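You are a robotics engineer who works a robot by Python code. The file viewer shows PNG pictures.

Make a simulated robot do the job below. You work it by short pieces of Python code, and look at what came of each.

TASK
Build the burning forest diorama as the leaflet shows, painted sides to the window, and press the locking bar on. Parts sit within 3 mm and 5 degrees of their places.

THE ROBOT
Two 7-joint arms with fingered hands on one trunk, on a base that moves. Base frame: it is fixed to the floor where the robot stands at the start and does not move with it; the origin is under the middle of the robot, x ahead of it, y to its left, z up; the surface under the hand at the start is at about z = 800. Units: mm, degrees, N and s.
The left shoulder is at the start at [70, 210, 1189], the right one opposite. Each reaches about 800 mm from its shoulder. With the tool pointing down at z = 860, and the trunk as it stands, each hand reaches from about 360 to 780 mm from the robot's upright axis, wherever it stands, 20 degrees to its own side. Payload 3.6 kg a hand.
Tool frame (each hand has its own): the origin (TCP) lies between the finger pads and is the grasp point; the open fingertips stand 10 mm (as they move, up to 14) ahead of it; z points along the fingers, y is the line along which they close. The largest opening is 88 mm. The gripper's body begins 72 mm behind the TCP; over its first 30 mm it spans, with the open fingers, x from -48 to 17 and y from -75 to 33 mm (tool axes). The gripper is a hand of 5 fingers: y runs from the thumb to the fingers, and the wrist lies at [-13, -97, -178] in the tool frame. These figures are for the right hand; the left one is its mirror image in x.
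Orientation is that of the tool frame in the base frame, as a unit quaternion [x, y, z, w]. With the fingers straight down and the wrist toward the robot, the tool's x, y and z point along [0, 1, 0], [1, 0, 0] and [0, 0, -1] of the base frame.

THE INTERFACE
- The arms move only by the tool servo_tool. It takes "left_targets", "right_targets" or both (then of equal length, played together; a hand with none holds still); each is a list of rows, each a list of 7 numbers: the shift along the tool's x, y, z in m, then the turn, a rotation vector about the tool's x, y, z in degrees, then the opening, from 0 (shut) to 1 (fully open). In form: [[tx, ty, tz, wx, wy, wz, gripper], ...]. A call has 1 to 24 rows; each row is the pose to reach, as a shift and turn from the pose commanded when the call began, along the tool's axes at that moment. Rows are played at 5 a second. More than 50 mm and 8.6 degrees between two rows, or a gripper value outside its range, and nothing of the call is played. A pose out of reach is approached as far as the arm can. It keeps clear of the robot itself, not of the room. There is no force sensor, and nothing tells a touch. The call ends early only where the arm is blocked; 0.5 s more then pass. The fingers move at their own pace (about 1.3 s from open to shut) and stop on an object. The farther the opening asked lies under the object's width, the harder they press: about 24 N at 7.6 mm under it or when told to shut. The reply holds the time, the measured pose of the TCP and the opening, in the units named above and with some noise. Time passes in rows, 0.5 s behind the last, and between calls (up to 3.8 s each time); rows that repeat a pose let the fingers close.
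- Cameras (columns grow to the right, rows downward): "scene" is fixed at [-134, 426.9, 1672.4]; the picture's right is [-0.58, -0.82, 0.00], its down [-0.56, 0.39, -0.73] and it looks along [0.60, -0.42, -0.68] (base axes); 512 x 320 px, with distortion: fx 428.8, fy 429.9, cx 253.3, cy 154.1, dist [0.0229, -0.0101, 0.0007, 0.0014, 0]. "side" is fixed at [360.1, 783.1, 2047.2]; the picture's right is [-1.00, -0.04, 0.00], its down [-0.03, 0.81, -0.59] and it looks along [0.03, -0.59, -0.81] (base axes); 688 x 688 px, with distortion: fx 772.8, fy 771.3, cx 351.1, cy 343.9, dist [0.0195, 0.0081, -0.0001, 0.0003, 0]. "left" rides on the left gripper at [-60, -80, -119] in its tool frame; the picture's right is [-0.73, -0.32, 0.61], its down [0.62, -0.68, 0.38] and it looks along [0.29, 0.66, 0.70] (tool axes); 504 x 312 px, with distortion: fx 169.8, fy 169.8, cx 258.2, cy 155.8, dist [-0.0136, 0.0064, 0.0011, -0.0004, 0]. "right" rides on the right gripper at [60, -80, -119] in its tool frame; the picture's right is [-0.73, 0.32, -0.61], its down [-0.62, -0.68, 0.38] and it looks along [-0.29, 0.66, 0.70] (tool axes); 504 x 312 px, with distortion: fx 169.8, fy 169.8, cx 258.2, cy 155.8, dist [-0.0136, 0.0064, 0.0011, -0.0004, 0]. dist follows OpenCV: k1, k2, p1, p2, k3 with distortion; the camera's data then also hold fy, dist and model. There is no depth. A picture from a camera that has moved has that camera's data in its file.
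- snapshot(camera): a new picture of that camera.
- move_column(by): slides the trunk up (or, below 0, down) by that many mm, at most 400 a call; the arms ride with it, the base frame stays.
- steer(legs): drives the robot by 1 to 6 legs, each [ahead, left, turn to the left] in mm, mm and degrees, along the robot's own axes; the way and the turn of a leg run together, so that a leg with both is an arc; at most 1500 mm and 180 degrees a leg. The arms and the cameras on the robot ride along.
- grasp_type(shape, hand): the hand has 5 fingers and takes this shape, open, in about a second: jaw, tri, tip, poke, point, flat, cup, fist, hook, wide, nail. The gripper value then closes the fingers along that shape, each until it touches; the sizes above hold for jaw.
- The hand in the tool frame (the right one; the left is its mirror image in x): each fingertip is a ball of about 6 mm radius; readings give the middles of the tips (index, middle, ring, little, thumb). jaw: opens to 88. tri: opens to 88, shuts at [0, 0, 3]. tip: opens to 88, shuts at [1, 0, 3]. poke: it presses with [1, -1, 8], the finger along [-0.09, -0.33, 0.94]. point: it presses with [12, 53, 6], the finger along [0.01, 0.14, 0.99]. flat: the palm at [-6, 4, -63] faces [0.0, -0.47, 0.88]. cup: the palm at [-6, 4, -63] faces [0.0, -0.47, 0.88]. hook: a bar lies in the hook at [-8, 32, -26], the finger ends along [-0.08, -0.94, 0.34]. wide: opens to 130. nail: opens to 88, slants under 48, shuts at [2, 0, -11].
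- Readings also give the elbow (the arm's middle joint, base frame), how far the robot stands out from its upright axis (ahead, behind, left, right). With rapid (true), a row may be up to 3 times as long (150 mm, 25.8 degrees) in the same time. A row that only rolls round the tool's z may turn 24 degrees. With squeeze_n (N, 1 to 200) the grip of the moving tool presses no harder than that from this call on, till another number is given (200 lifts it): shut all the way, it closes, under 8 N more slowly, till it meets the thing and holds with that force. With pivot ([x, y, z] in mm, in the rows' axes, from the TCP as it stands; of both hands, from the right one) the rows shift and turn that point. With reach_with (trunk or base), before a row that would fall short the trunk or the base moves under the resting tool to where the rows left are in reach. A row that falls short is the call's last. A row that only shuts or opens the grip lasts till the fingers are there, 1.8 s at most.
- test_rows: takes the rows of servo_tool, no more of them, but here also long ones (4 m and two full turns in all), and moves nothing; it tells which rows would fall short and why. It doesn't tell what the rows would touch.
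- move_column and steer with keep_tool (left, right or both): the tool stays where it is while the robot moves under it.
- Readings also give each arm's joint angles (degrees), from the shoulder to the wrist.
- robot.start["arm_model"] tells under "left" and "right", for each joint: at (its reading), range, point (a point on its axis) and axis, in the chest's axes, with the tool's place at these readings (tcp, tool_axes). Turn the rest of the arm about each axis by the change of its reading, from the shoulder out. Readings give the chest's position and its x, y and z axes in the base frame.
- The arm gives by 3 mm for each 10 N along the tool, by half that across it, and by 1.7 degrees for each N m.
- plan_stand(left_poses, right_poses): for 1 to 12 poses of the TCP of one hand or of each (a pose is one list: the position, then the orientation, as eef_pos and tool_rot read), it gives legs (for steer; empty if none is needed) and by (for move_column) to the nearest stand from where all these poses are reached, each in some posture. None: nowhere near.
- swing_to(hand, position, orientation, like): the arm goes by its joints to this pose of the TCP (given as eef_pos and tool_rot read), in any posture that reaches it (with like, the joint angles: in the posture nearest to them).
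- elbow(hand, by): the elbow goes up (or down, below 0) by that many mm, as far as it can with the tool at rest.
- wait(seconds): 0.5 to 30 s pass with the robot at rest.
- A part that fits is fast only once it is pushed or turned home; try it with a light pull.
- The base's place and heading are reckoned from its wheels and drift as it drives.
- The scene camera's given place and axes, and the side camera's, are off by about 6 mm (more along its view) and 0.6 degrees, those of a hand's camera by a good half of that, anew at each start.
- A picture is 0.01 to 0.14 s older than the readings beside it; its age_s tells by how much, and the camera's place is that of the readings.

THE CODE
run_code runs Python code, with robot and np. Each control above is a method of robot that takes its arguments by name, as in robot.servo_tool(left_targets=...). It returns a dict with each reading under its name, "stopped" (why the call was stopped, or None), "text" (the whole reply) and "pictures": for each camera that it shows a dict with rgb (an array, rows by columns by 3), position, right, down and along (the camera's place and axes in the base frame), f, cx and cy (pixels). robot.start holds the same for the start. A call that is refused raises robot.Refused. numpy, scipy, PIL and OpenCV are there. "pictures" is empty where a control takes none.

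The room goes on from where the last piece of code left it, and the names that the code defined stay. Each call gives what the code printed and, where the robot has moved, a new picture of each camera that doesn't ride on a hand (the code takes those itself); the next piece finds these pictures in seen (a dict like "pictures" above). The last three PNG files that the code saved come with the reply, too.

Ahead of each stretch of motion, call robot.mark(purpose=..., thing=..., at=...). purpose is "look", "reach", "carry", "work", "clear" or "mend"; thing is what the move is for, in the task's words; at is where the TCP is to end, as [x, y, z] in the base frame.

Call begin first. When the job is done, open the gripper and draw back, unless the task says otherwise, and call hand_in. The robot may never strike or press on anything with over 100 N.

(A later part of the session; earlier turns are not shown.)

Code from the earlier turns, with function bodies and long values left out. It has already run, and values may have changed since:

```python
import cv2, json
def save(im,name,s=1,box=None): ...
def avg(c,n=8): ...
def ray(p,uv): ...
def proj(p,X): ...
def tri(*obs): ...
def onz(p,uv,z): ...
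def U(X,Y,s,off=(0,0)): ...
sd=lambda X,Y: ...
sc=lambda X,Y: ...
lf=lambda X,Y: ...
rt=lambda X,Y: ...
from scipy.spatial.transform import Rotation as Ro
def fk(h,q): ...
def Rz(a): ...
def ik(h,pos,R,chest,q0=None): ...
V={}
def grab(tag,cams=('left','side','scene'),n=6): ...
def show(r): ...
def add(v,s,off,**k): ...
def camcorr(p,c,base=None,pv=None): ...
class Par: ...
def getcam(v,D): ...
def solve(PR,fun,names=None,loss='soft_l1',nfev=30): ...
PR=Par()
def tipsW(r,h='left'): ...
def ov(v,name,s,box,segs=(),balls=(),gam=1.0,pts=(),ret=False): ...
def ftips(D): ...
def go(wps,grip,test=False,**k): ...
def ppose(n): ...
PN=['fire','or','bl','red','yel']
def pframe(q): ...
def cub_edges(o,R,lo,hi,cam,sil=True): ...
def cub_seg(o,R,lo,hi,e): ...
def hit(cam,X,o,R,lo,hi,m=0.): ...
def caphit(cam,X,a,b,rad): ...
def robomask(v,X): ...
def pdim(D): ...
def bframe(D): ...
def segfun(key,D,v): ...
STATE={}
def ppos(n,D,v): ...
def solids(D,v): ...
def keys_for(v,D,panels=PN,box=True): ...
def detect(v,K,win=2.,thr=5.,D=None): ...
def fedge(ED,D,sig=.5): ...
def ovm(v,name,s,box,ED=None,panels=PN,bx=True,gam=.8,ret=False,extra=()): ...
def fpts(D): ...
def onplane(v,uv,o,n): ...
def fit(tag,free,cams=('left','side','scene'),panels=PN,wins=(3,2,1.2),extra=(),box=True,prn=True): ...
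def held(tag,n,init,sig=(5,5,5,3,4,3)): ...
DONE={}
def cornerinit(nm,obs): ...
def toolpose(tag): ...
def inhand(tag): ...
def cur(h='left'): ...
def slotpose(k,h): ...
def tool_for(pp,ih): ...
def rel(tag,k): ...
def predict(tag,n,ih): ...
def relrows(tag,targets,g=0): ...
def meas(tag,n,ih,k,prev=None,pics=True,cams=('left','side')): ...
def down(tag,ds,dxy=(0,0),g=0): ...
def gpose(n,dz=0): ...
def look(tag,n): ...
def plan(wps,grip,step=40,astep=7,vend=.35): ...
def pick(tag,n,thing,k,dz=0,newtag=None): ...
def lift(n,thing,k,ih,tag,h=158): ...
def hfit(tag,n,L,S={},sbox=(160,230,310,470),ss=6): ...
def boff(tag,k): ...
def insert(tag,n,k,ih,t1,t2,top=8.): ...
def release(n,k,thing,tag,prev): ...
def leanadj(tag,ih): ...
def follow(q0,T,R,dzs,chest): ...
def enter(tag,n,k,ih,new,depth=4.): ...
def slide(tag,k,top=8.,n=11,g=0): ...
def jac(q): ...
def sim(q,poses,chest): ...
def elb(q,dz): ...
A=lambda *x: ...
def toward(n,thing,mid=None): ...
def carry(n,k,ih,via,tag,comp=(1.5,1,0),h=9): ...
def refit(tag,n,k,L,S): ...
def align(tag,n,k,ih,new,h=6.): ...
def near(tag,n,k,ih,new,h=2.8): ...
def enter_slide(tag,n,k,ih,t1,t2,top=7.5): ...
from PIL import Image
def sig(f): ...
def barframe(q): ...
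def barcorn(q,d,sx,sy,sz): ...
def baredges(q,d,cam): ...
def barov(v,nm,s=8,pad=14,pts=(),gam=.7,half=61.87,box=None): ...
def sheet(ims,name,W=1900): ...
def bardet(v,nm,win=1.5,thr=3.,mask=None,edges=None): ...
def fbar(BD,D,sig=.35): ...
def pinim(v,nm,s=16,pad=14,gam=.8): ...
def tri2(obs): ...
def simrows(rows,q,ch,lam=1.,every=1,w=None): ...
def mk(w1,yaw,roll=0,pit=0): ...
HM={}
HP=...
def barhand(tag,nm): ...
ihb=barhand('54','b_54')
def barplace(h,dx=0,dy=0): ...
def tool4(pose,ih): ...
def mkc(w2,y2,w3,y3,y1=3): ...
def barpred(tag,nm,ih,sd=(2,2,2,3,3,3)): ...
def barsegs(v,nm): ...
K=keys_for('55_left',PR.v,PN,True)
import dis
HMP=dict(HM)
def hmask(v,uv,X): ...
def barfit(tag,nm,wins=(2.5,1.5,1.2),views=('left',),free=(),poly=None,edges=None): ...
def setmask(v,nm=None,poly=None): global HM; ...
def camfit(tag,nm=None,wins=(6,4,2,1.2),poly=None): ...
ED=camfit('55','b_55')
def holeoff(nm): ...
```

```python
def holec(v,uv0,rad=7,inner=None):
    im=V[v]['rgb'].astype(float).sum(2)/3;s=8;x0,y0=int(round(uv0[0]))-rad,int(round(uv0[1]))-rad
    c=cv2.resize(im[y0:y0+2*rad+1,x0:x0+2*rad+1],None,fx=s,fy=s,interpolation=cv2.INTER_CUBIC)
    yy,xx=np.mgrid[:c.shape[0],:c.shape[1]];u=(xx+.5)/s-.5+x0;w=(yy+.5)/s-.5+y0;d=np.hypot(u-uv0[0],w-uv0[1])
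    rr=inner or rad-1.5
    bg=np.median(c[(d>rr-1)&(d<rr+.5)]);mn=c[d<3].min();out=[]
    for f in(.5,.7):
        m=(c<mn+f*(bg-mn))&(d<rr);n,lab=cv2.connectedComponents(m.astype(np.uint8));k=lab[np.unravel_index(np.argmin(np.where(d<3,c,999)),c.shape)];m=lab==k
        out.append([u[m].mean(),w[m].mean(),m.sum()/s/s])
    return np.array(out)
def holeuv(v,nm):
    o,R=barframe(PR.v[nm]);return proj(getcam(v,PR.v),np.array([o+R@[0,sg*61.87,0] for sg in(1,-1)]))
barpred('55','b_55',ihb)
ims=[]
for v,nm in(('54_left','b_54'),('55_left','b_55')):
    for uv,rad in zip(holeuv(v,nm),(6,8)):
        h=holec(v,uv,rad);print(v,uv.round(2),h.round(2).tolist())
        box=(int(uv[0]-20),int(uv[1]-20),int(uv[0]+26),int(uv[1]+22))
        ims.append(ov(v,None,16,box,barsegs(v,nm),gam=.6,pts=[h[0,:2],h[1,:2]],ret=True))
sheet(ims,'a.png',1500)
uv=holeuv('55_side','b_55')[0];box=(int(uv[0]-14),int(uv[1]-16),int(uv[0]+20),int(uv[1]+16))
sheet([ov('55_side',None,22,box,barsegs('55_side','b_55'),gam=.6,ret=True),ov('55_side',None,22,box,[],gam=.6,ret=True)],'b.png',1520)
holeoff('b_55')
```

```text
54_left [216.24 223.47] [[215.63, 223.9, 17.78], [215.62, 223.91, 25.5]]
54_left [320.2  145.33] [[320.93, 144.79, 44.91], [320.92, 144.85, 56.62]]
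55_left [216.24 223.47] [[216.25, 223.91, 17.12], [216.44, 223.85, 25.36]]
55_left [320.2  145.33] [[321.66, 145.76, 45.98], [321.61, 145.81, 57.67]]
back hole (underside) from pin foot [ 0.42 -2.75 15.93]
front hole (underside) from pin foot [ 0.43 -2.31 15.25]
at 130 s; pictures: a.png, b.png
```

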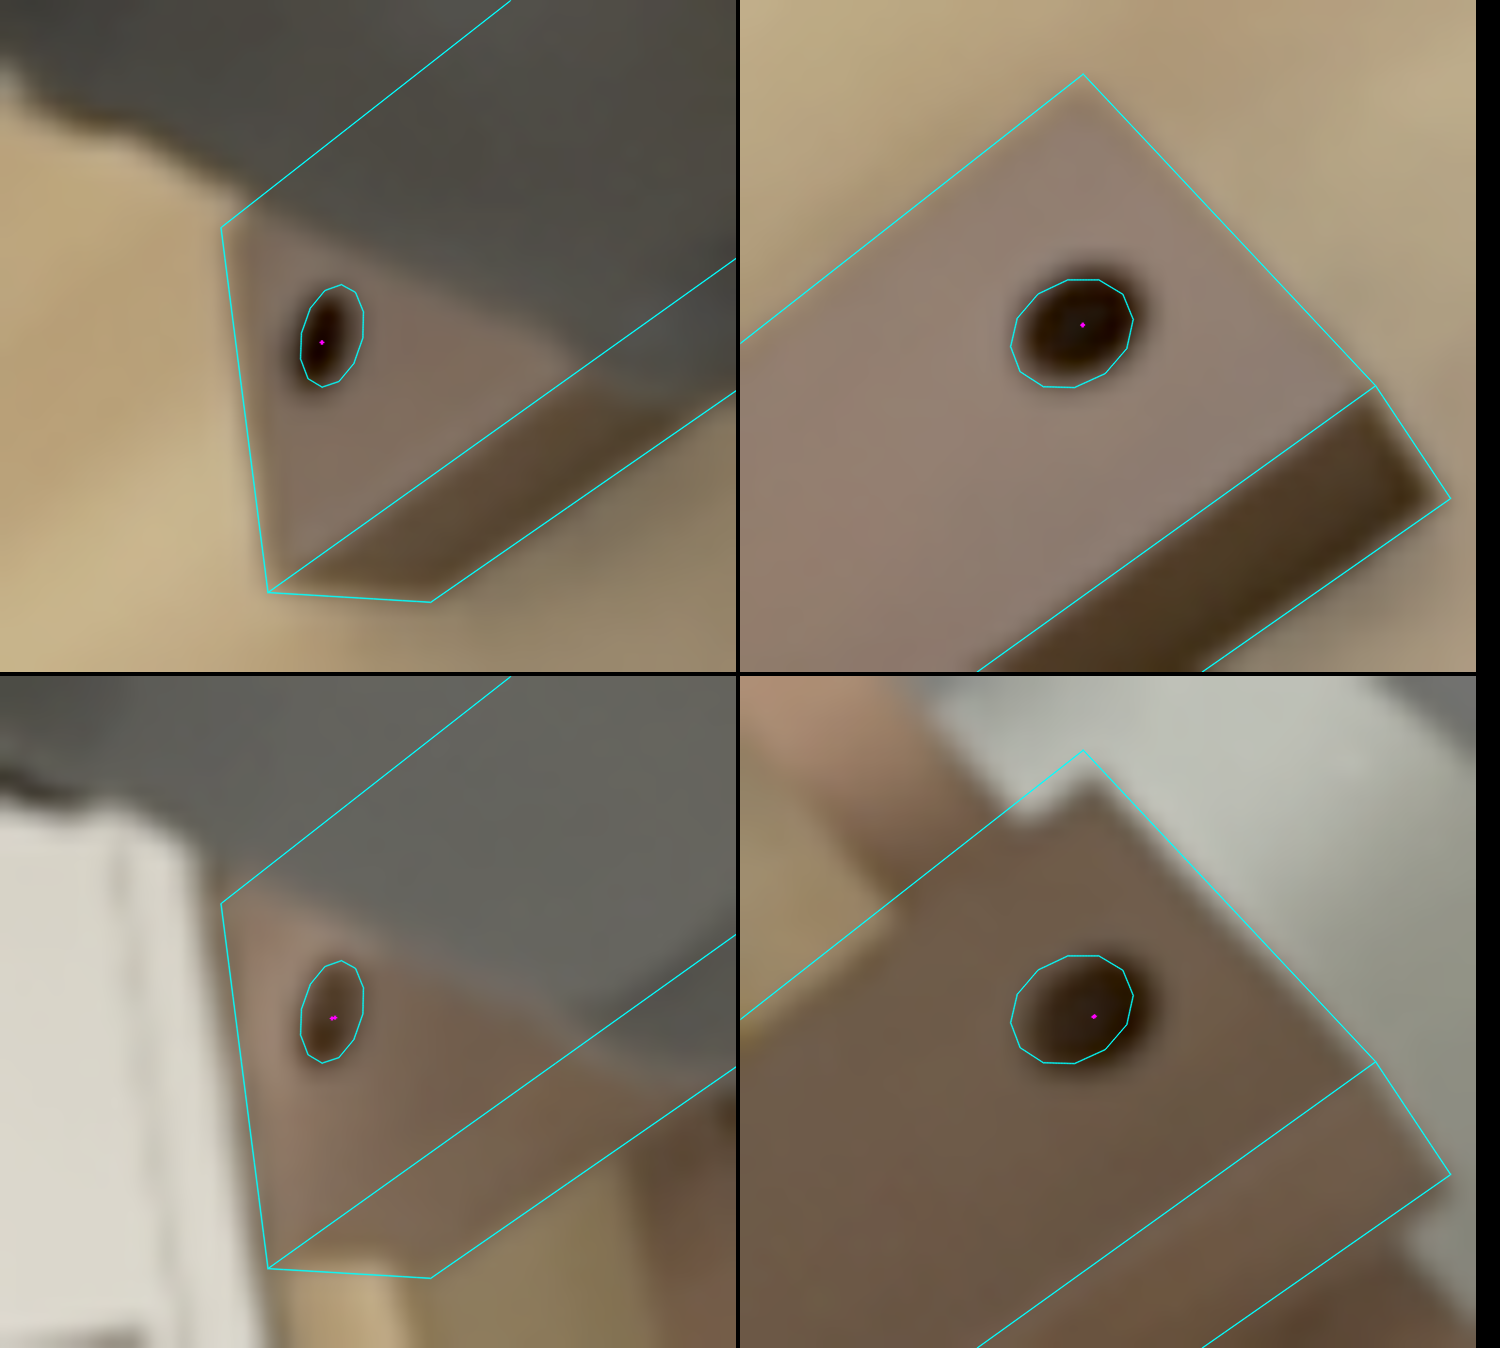

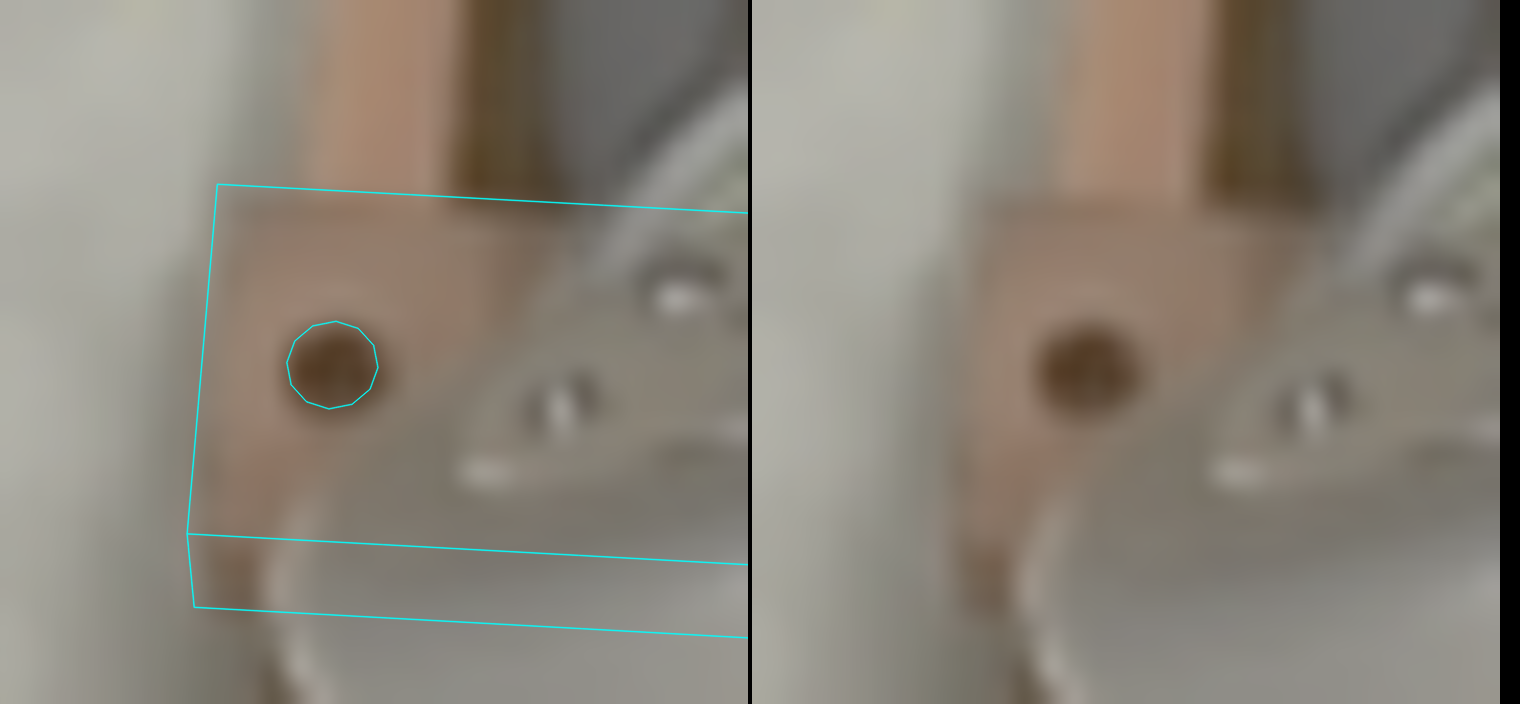

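```python
def fholes(HO,D,sig=.15):
    r=[]
    for v,nm,sg,uv in HO:
        o,R=barframe(D[nm]);r.append((proj(getcam(v,D),o+R@[0,sg*61.87,0])[0]-uv)/sig)
    return np.concatenate(r) if r else np.zeros(0)
def holes(v,nm,which=(1,-1),rads=(6,8)):
    out=[]
    for sg,uv,rad in zip((1,-1),holeuv(v,nm),rads):
        if sg in which: out.append((v,nm,sg,holec(v,uv,rad)[:,:2].mean(0)))
    return out
# refine the size with the bar lying flat (view 54), holes at the pins' spacing
PR.prior['bard']=(np.array([24,139.75,12.]),np.array([.5,1.5,.7]));PR.prior['b_54']=(PR.v['bar0']+[-1,0,0,0,.06,-.18],np.array([2,2,1.5,2,1.,.3]))
HO=holes('54_left','b_54');HMP['54_left']=[HP]
for w in(1.5,1.2):
    BD=bardet('54_left','b_54',w,mask=hmask)
    solve(PR,lambda D:np.r_[fbar(BD,D),fholes(HO,D)],names=['b_54','bard'],loss='cauchy',nfev=15)
print(PR.v['b_54'].round(2),PR.v['bard'].round(2),fholes(HO,PR.v).round(1));ihb=barhand('54','b_54')
def barmeas(tag,ih,side=True,sd=(1.5,1.5,1.2,1.5,1.5,1.),which=(1,-1),poly=None):
    nm='b_'+tag;barpred(tag,nm,ih,sd);HMP[tag+'_left']=[HP if poly is None else poly]
    for w in(2,1.2):
        HO=holes(tag+'_left',nm,which)+(holes(tag+'_side',nm,(1,),(4,4)) if side else [])
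        BD=bardet(tag+'_left',nm,w,thr=5,mask=hmask)
        solve(PR,lambda D:np.r_[fbar(BD,D,.6),fholes(HO,D,.2)],names=[nm],loss='soft_l1',nfev=15)
    print(nm,PR.v[nm].round(2),PR.sd[nm].round(2),fholes(HO,PR.v,1).round(2));ih2=barhand(tag,nm);holeoff(nm);return ih2,BD,HO
ih55,BD,HO=barmeas('55',ihb)
im,b=barov('55_left','b_55',9,pts=[e[5] for e in BD]+[h[3] for h in HO if h[0]=='55_left'],gam=.55);Image.fromarray(im).save('a.png')
```

```text
[546.68 -87.69 832.6    1.97  -0.62   0.09] [ 23.83 139.29  12.77] [ 0.7 -0.5 -0.1 -0.3]
tool [549.9 -86.4 829.7] [ 2.91 -1.29  0.29] in hand [-1.16 -3.25 -3.02] [-0.95  0.67 -0.22]
b_55 [364.04 352.87 973.99 -90.83  -0.31   0.79] [0.11 0.32 0.52 0.31 0.91 0.48] [-1.2   0.02 -0.06  0.16  0.06 -0.21]
tool [365.1 349.2 971.1] [-89.55  -0.5    0.43] in hand [-0.99 -3.66 -2.97] [-1.28  0.18  0.35]
back hole (underside) from pin foot [ 0.02 -1.83 17.85]
front hole (underside) from pin foot [ 0.04 -0.53 16.15]
at 130 s; pictures: a.png
```

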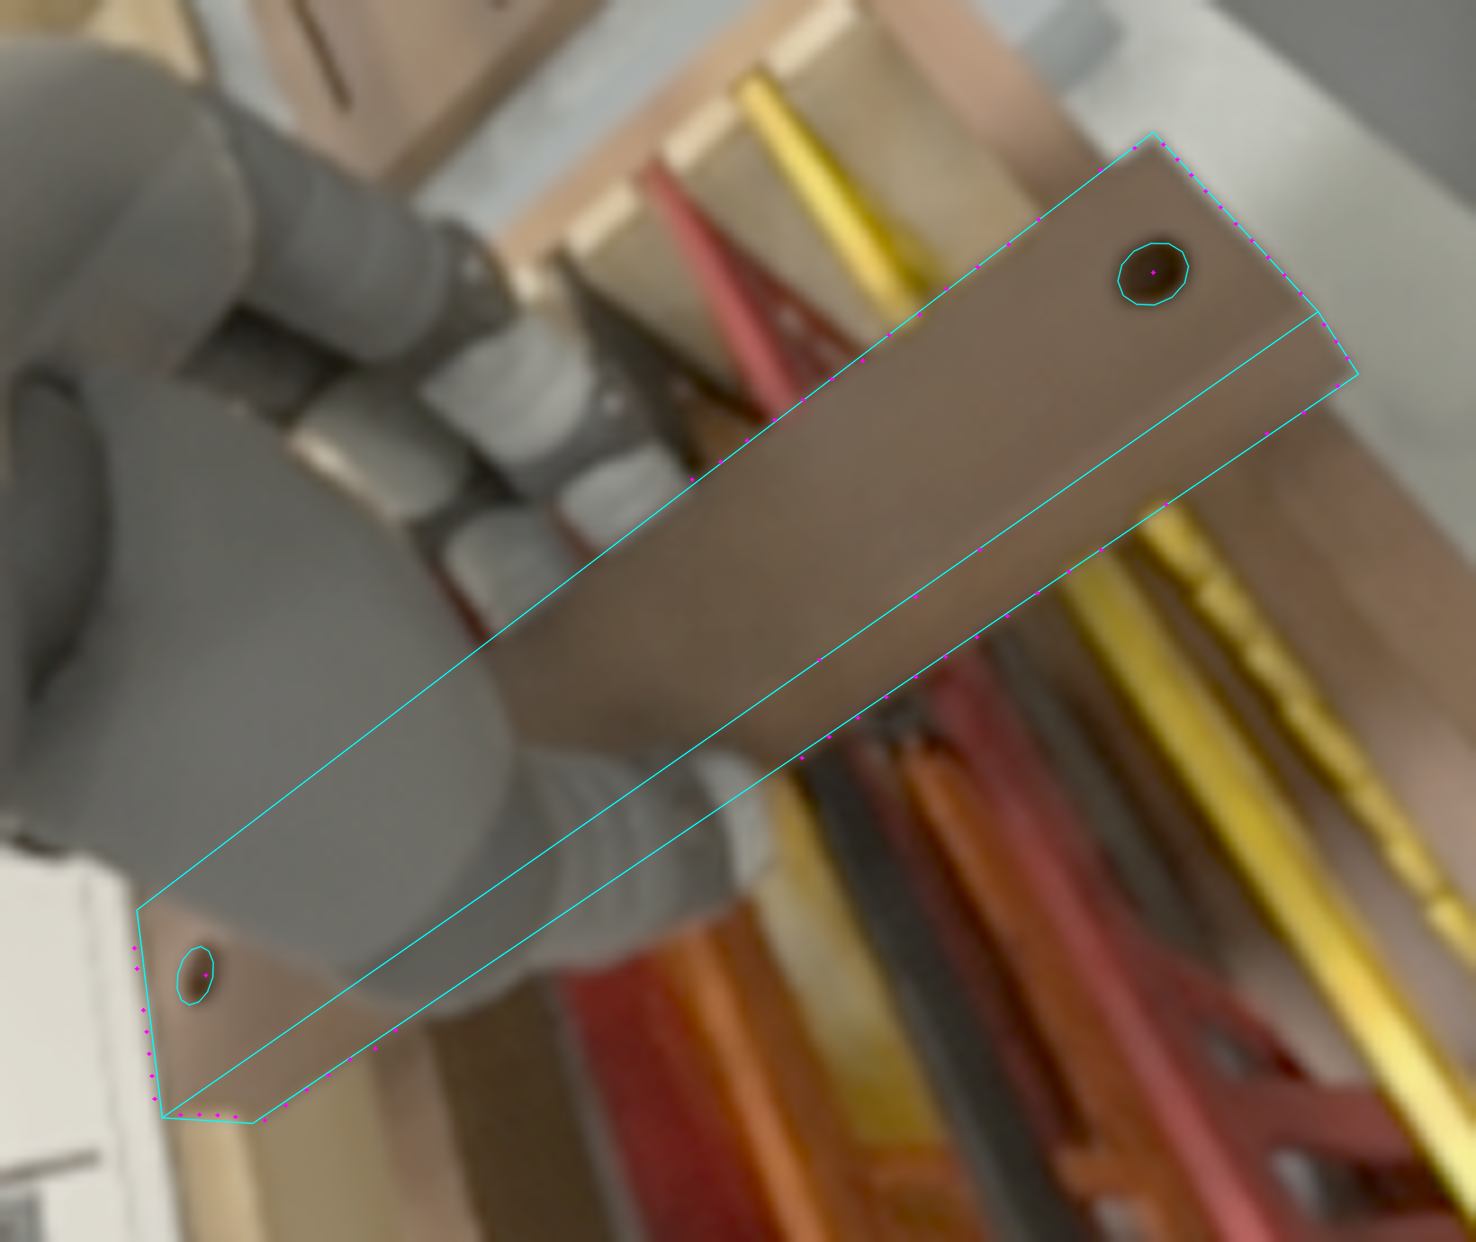

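```python
def barmove(tag,ih,e,h,n=2,kr=.7):
    """e: hole offsets (back, front) in the box frame; move so that they vanish at height h"""
    T,R=toolpose(tag);c=T+R@ih[0]-[0,0,12.];m=e.mean(0)
    dR=Ro.from_rotvec([0,kr*(e[0,2]-e[1,2])/123.75,-(e[0,1]-e[1,1])/123.75]).as_matrix();out=[]
    for t in np.arange(1,n+1)/n:
        out.append((c+[-m[0],-m[1],(h-m[2])*t]+dR@(T-c),dR@R))
    return relrows(tag,out,0)
e=np.array([[.1,-1.95,17.5],[.1,-.9,16.0]])
r=robot.servo_tool(left_targets=barmove('55',ih55,e,10.,3));show(r);print(r['left_fingertips'])
def barlook(tag,prev,ih,**k):
    grab(tag,('left','side'));PR.add('pv_'+tag+'_left',PR.v['pv_'+prev+'_left'],[1.5,1.5,1.5,.3,.3,.3]);STATE[tag]=dict(DONE)
    barpred(tag,'b_'+tag,ih);ED=camfit(tag,'b_'+tag,wins=(3,2,1.2),poly=k.get('poly'));ih2,BD,HO=barmeas(tag,ih,**k)
    for h in HO: print(h[0],h[2],h[3].round(2))
    ovm(tag+'_left','a.png',5,(150,40,480,312),ED,panels=[],extra=barsegs(tag+'_left','b_'+tag),gam=.65)
    uv=holeuv(tag+'_side','b_'+tag)[0];box=(int(uv[0]-14),int(uv[1]-16),int(uv[0]+20),int(uv[1]+16))
    sheet([ov(tag+'_side',None,20,box,barsegs(tag+'_side','b_'+tag),gam=.6,ret=True),ov(tag+'_side',None,20,box,[],gam=.6,ret=True)],'b.png',1380)
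    return ih2
ih56=barlook('56','55',ih55)
```

```text
t 131.2 stop None pos [364.0, 352.3, 964.2] rot [1.0, 0.01, -0.002, 0.003] open 17.0 q [36.7, 80.8, -65.4, 75.8, 129.2, -70.4, -112.6] elbow [123.8, 390.1, 1287.0] chest [4.3, -116.9, 1338.4]
[[-7.0, 13.1, 3.9], [7.8, 14.1, 3.3], [20.4, -4.6, -55.3], [31.1, -5.2, -58.9], [0.6, -17.9, 2.6]]
pv [ 0.78 -2.05  0.66  0.12 -0.28 -0.25] [0.38 0.37 0.39 0.13 0.16 0.07]
b_56 [363.85 353.95 967.   -90.32  -0.6   -0.3 ] [0.11 0.31 0.49 0.29 0.83 0.46] [-0.04 -0.05 -0.08  0.14  0.03 -0.09]
tool [364.9 350.5 964.9] [-89.03  -0.29  -0.07] in hand [-1.   -3.5  -2.16] [-1.29 -0.32 -0.24]
back hole (underside) from pin foot [-0.39 -0.27  9.68]
front hole (underside) from pin foot [-0.39 -0.06 10.34]
56_left 1 [216.35 223.94]
56_left -1 [321.64 145.76]
56_side 1 [323.07 542.55]
at 131 s; pictures: scene, side, a.png, b.png
```

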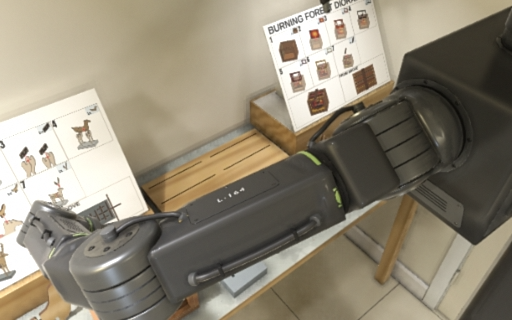

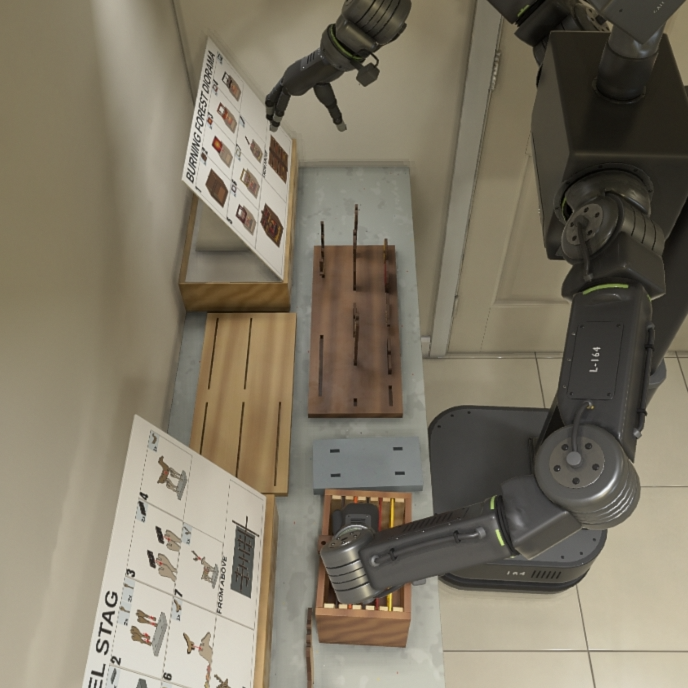

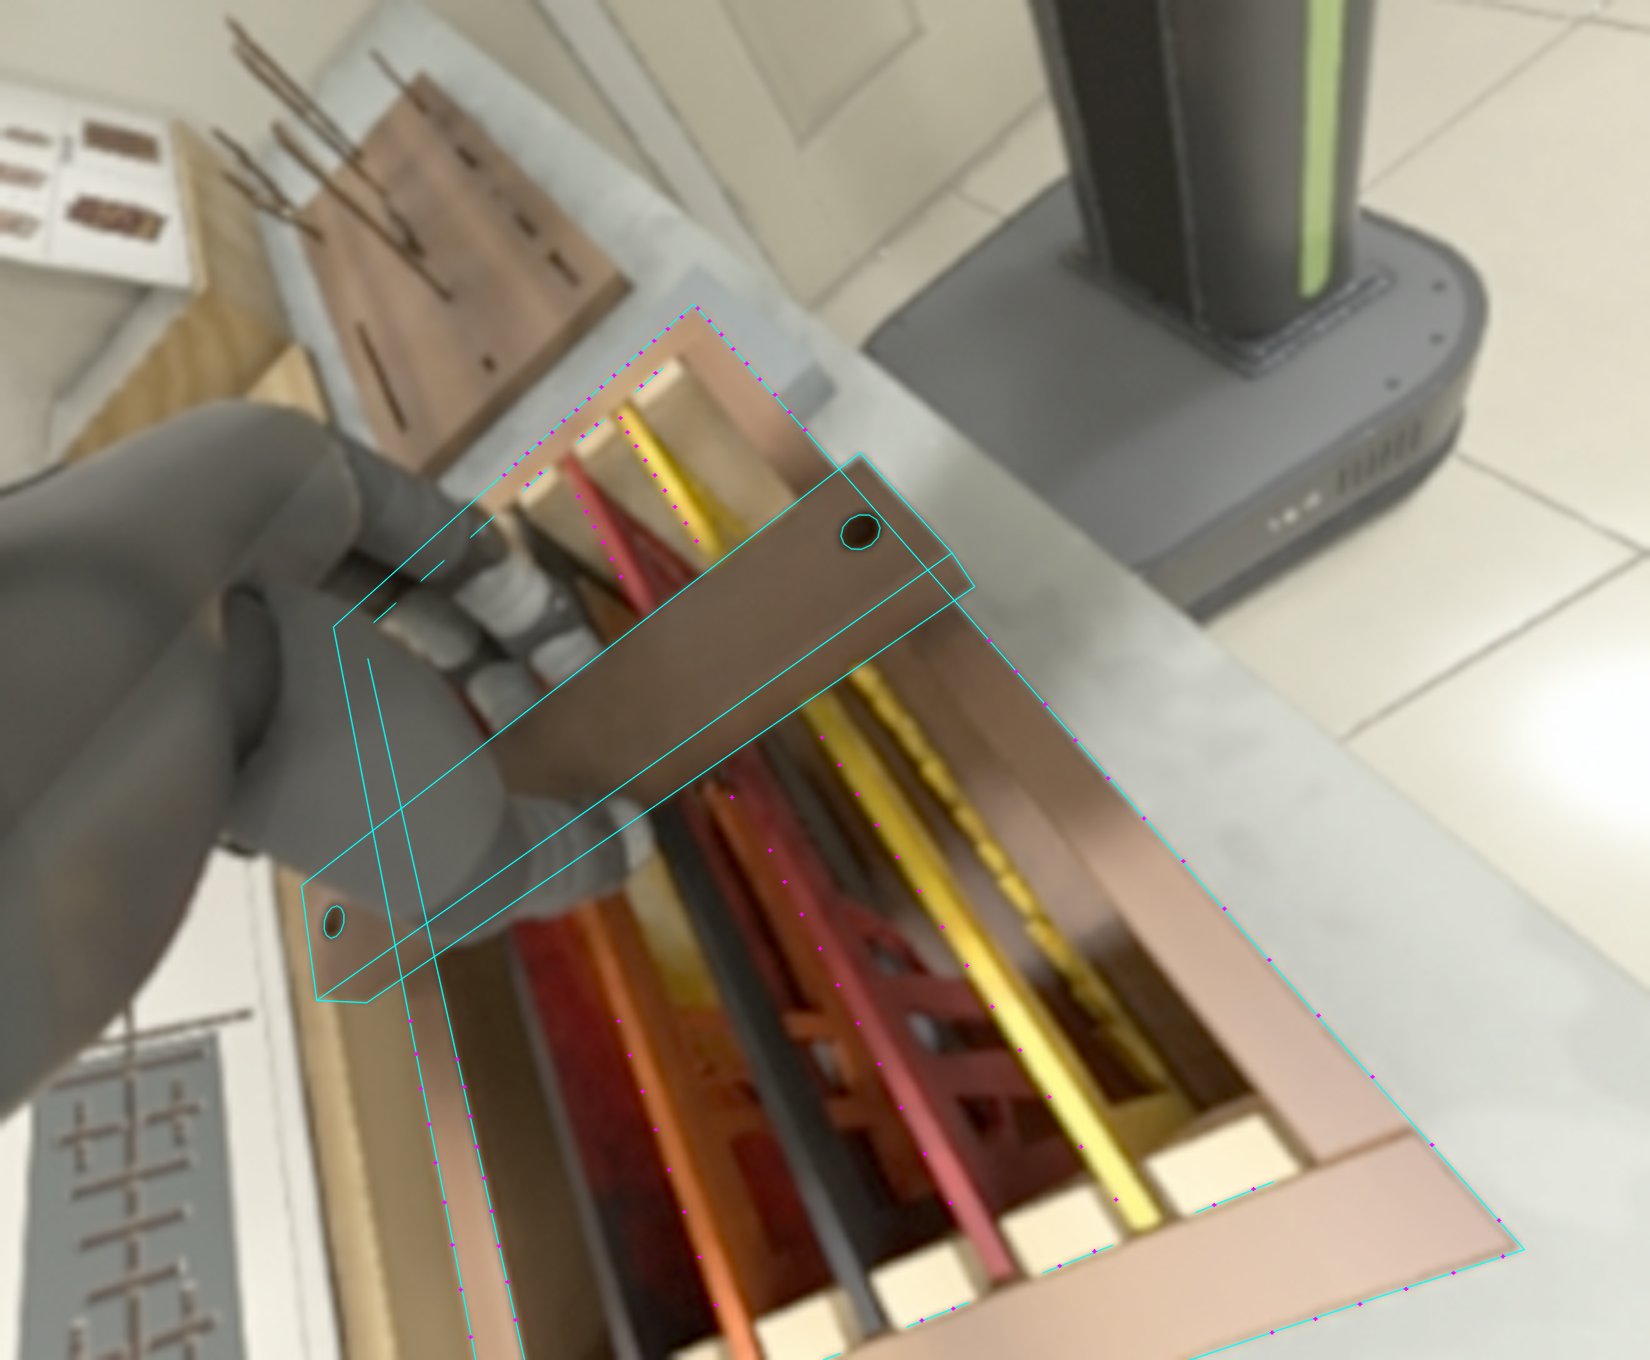

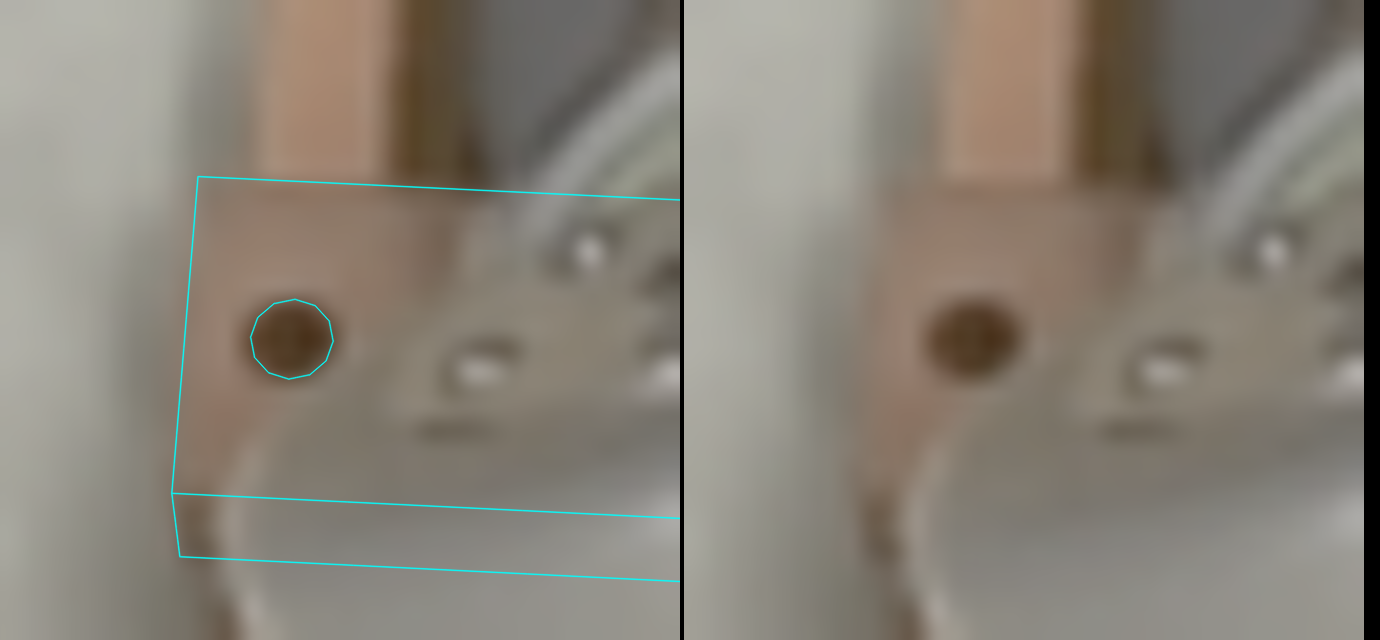

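```python
e=np.array([[-.35,-.4,9.9],[-.35,-.3,10.2]])
r=robot.servo_tool(left_targets=barmove('56',ih56,e,3.,4));show(r);print(r['left_fingertips'])
ih57=barlook('57','56',ih56)
```

```text
t 132.6 stop None pos [363.9, 351.4, 957.4] rot [1.0, 0.01, -0.003, 0.002] open 17.0 q [36.2, 80.0, -65.5, 74.8, 129.2, -70.1, -113.3] elbow [126.7, 388.2, 1283.2] chest [4.3, -117.0, 1338.4]
[[-7.0, 13.1, 3.9], [7.8, 14.1, 3.3], [20.4, -4.6, -55.3], [31.1, -5.2, -58.9], [0.7, -18.0, 3.7]]
pv [ 0.58 -2.01  1.3   0.15 -0.23 -0.14] [0.36 0.36 0.37 0.13 0.15 0.06]
b_57 [363.97 354.   960.49 -90.27  -0.67  -0.05] [0.11 0.31 0.5  0.3  0.84 0.46] [-0.17 -0.15 -0.05  0.19  0.04  0.06]
tool [365.  350.7 958.5] [-89.03  -0.18  -0.1 ] in hand [-1.02 -3.29 -1.98] [-1.24 -0.49  0.04]
back hole (underside) from pin foot [-0.22 -0.17  3.45]
front hole (underside) from pin foot [-0.22 -0.07  3.56]
57_left 1 [216.35 223.87]
57_left -1 [321.66 145.74]
57_side 1 [323.11 544.09]
at 133 s; pictures: scene, side, a.png, b.png
```

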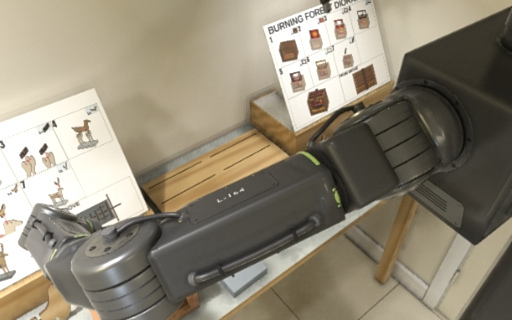

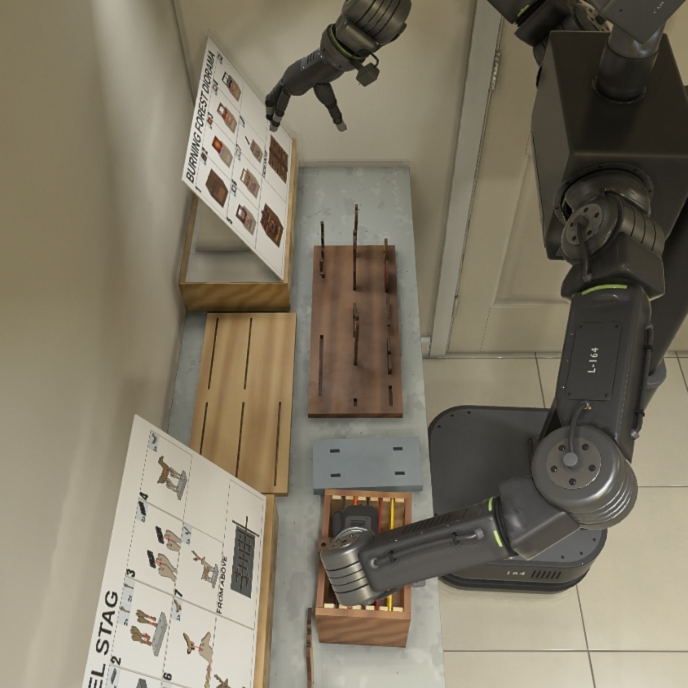

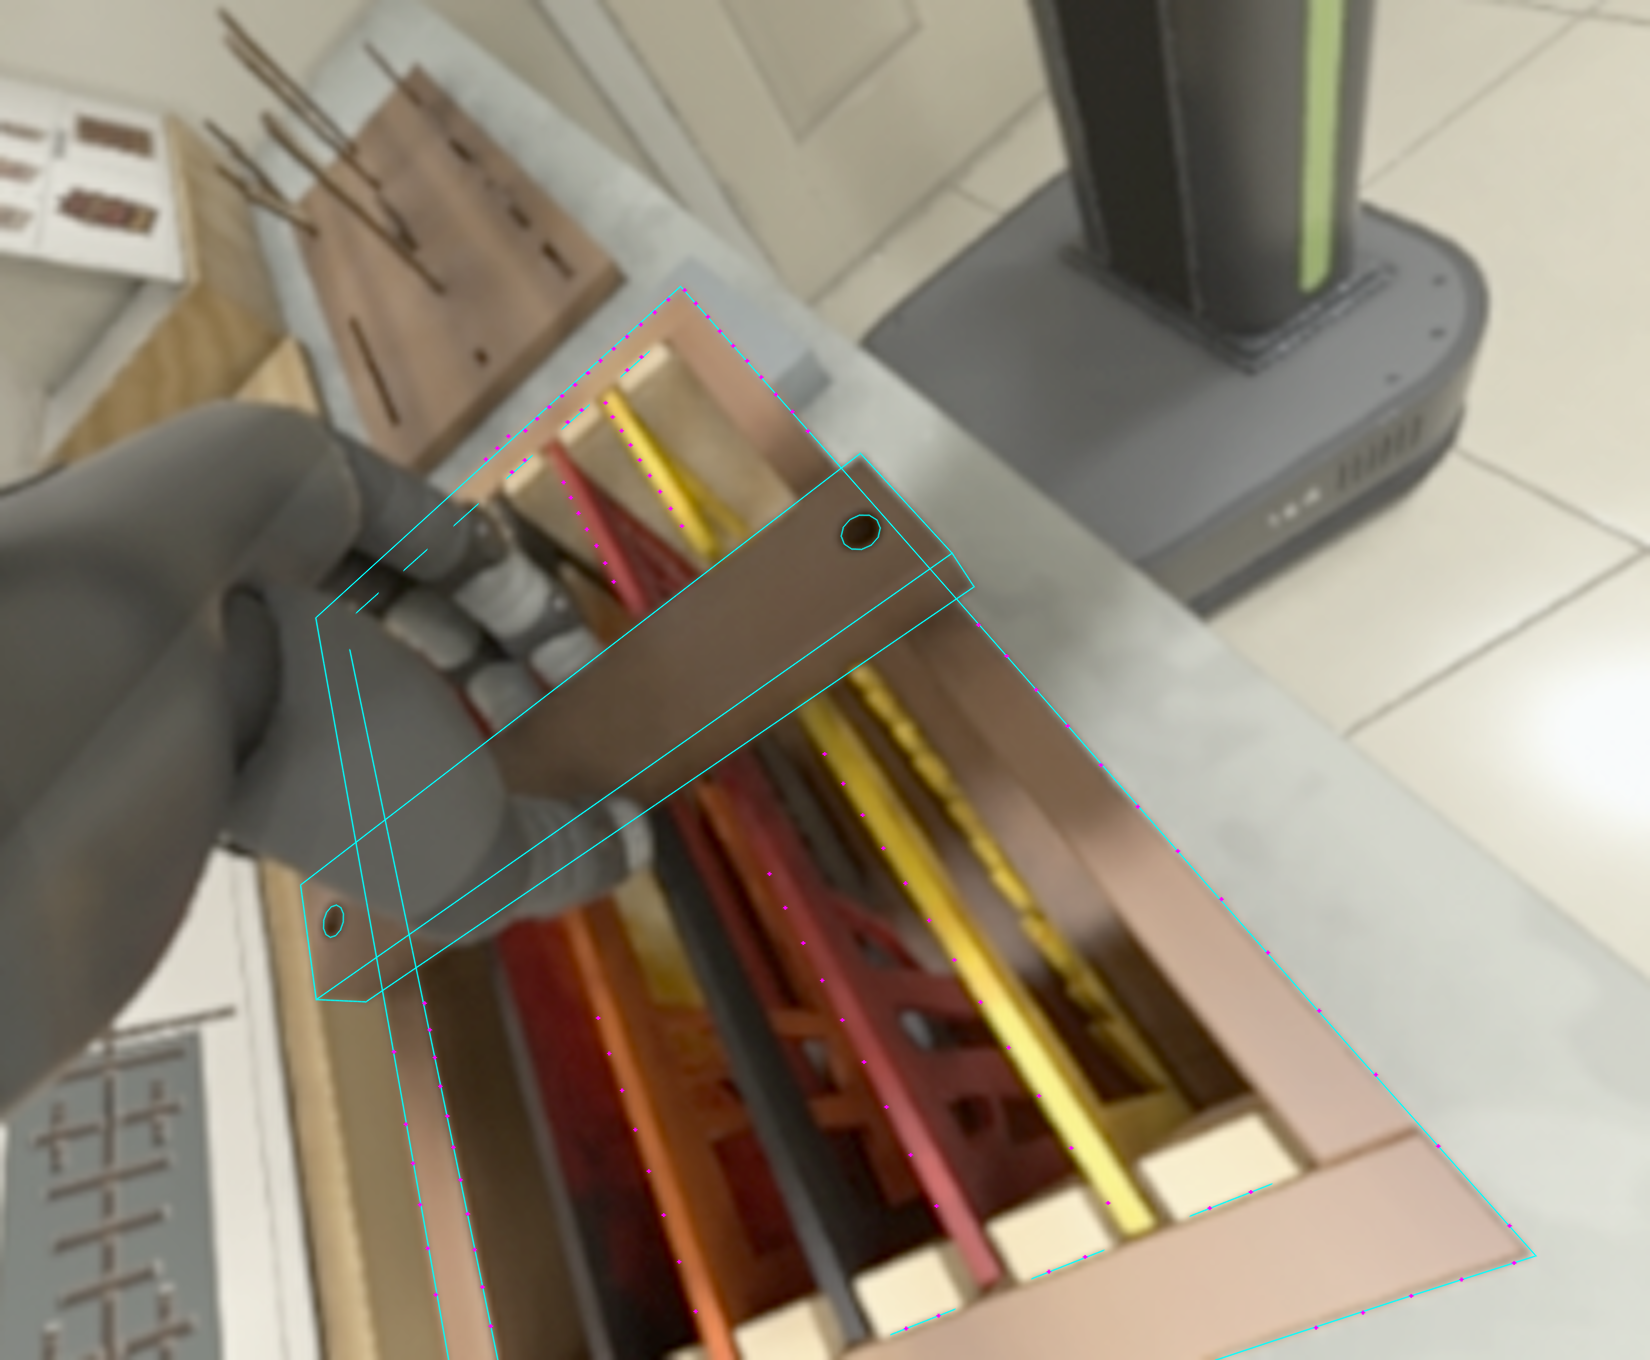

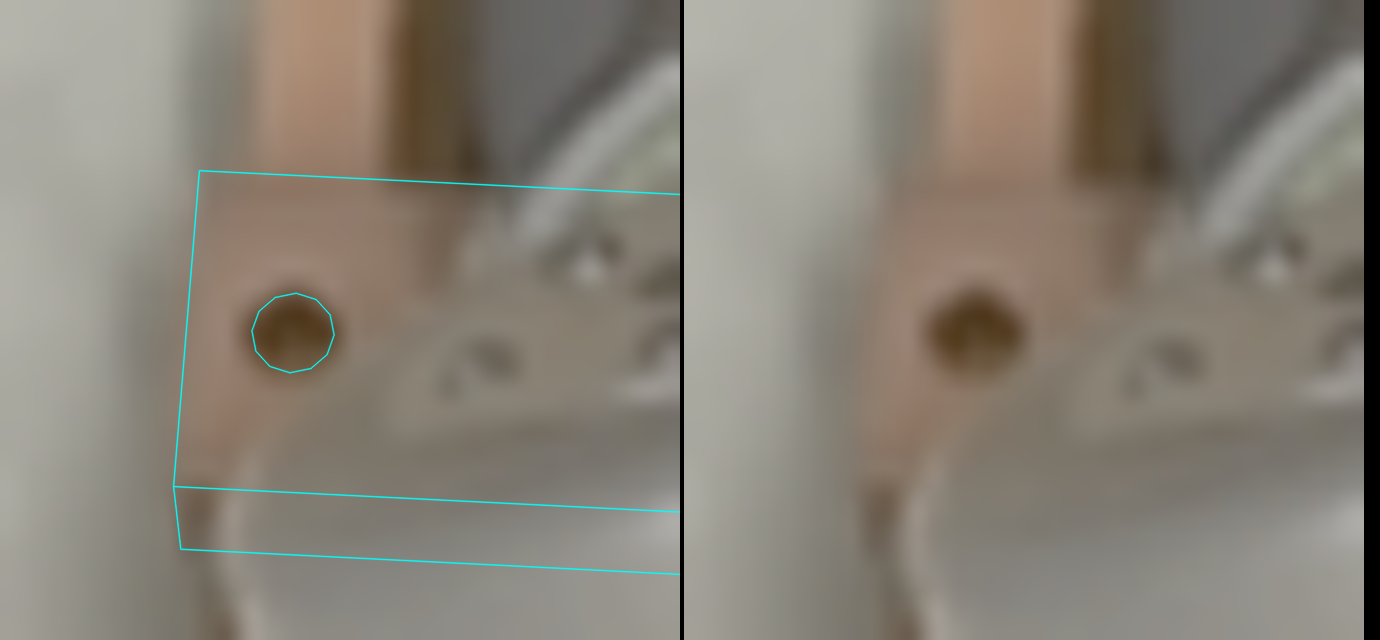

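```python
T,R=cur();robot.mark(purpose='work',thing='locking bar',at=list(T+[0,0,-4]))
r=robot.servo_tool(left_targets=[list(R.T@[0,0,-d/1000])+[0,0,0,0] for d in(1.8,3.6,5.2,6.)]);show(r);print(r['left_fingertips'])
ih58=barlook('58','57',ih57)
```

```text
t 133.5 stop None pos [364.8, 353.8, 954.7] rot [1.0, 0.011, -0.001, 0.003] open 16.9 q [40.2, 79.7, -70.8, 73.7, 130.7, -69.4, -114.6] elbow [132.2, 387.7, 1281.8] chest [0.7, -118.6, 1340.0]
[[-7.1, 12.9, 3.5], [7.3, 13.7, 3.7], [20.4, -4.6, -55.3], [31.1, -5.2, -58.9], [0.7, -18.0, 3.7]]
pv [ 1.44 -2.31  1.88  0.15 -0.22 -0.14] [0.34 0.34 0.37 0.13 0.15 0.06]
b_58 [364.01 353.82 958.71 -90.25  -1.04   0.51] [0.11 0.31 0.49 0.29 0.83 0.46] [-0.16 -0.1  -0.03  0.19  0.02  0.14]
tool [365.1 350.8 955.9] [-88.92  -0.25   0.1 ] in hand [-0.99 -3.02 -2.82] [-1.33 -0.79  0.41]
back hole (underside) from pin foot [-0.06 -0.4   2.27]
front hole (underside) from pin foot [-0.06 -0.37  1.17]
58_left 1 [215.31 223.35]
58_left -1 [321.28 145.38]
58_side 1 [323.14 544.22]
at 134 s; pictures: scene, side, a.png, b.png
```

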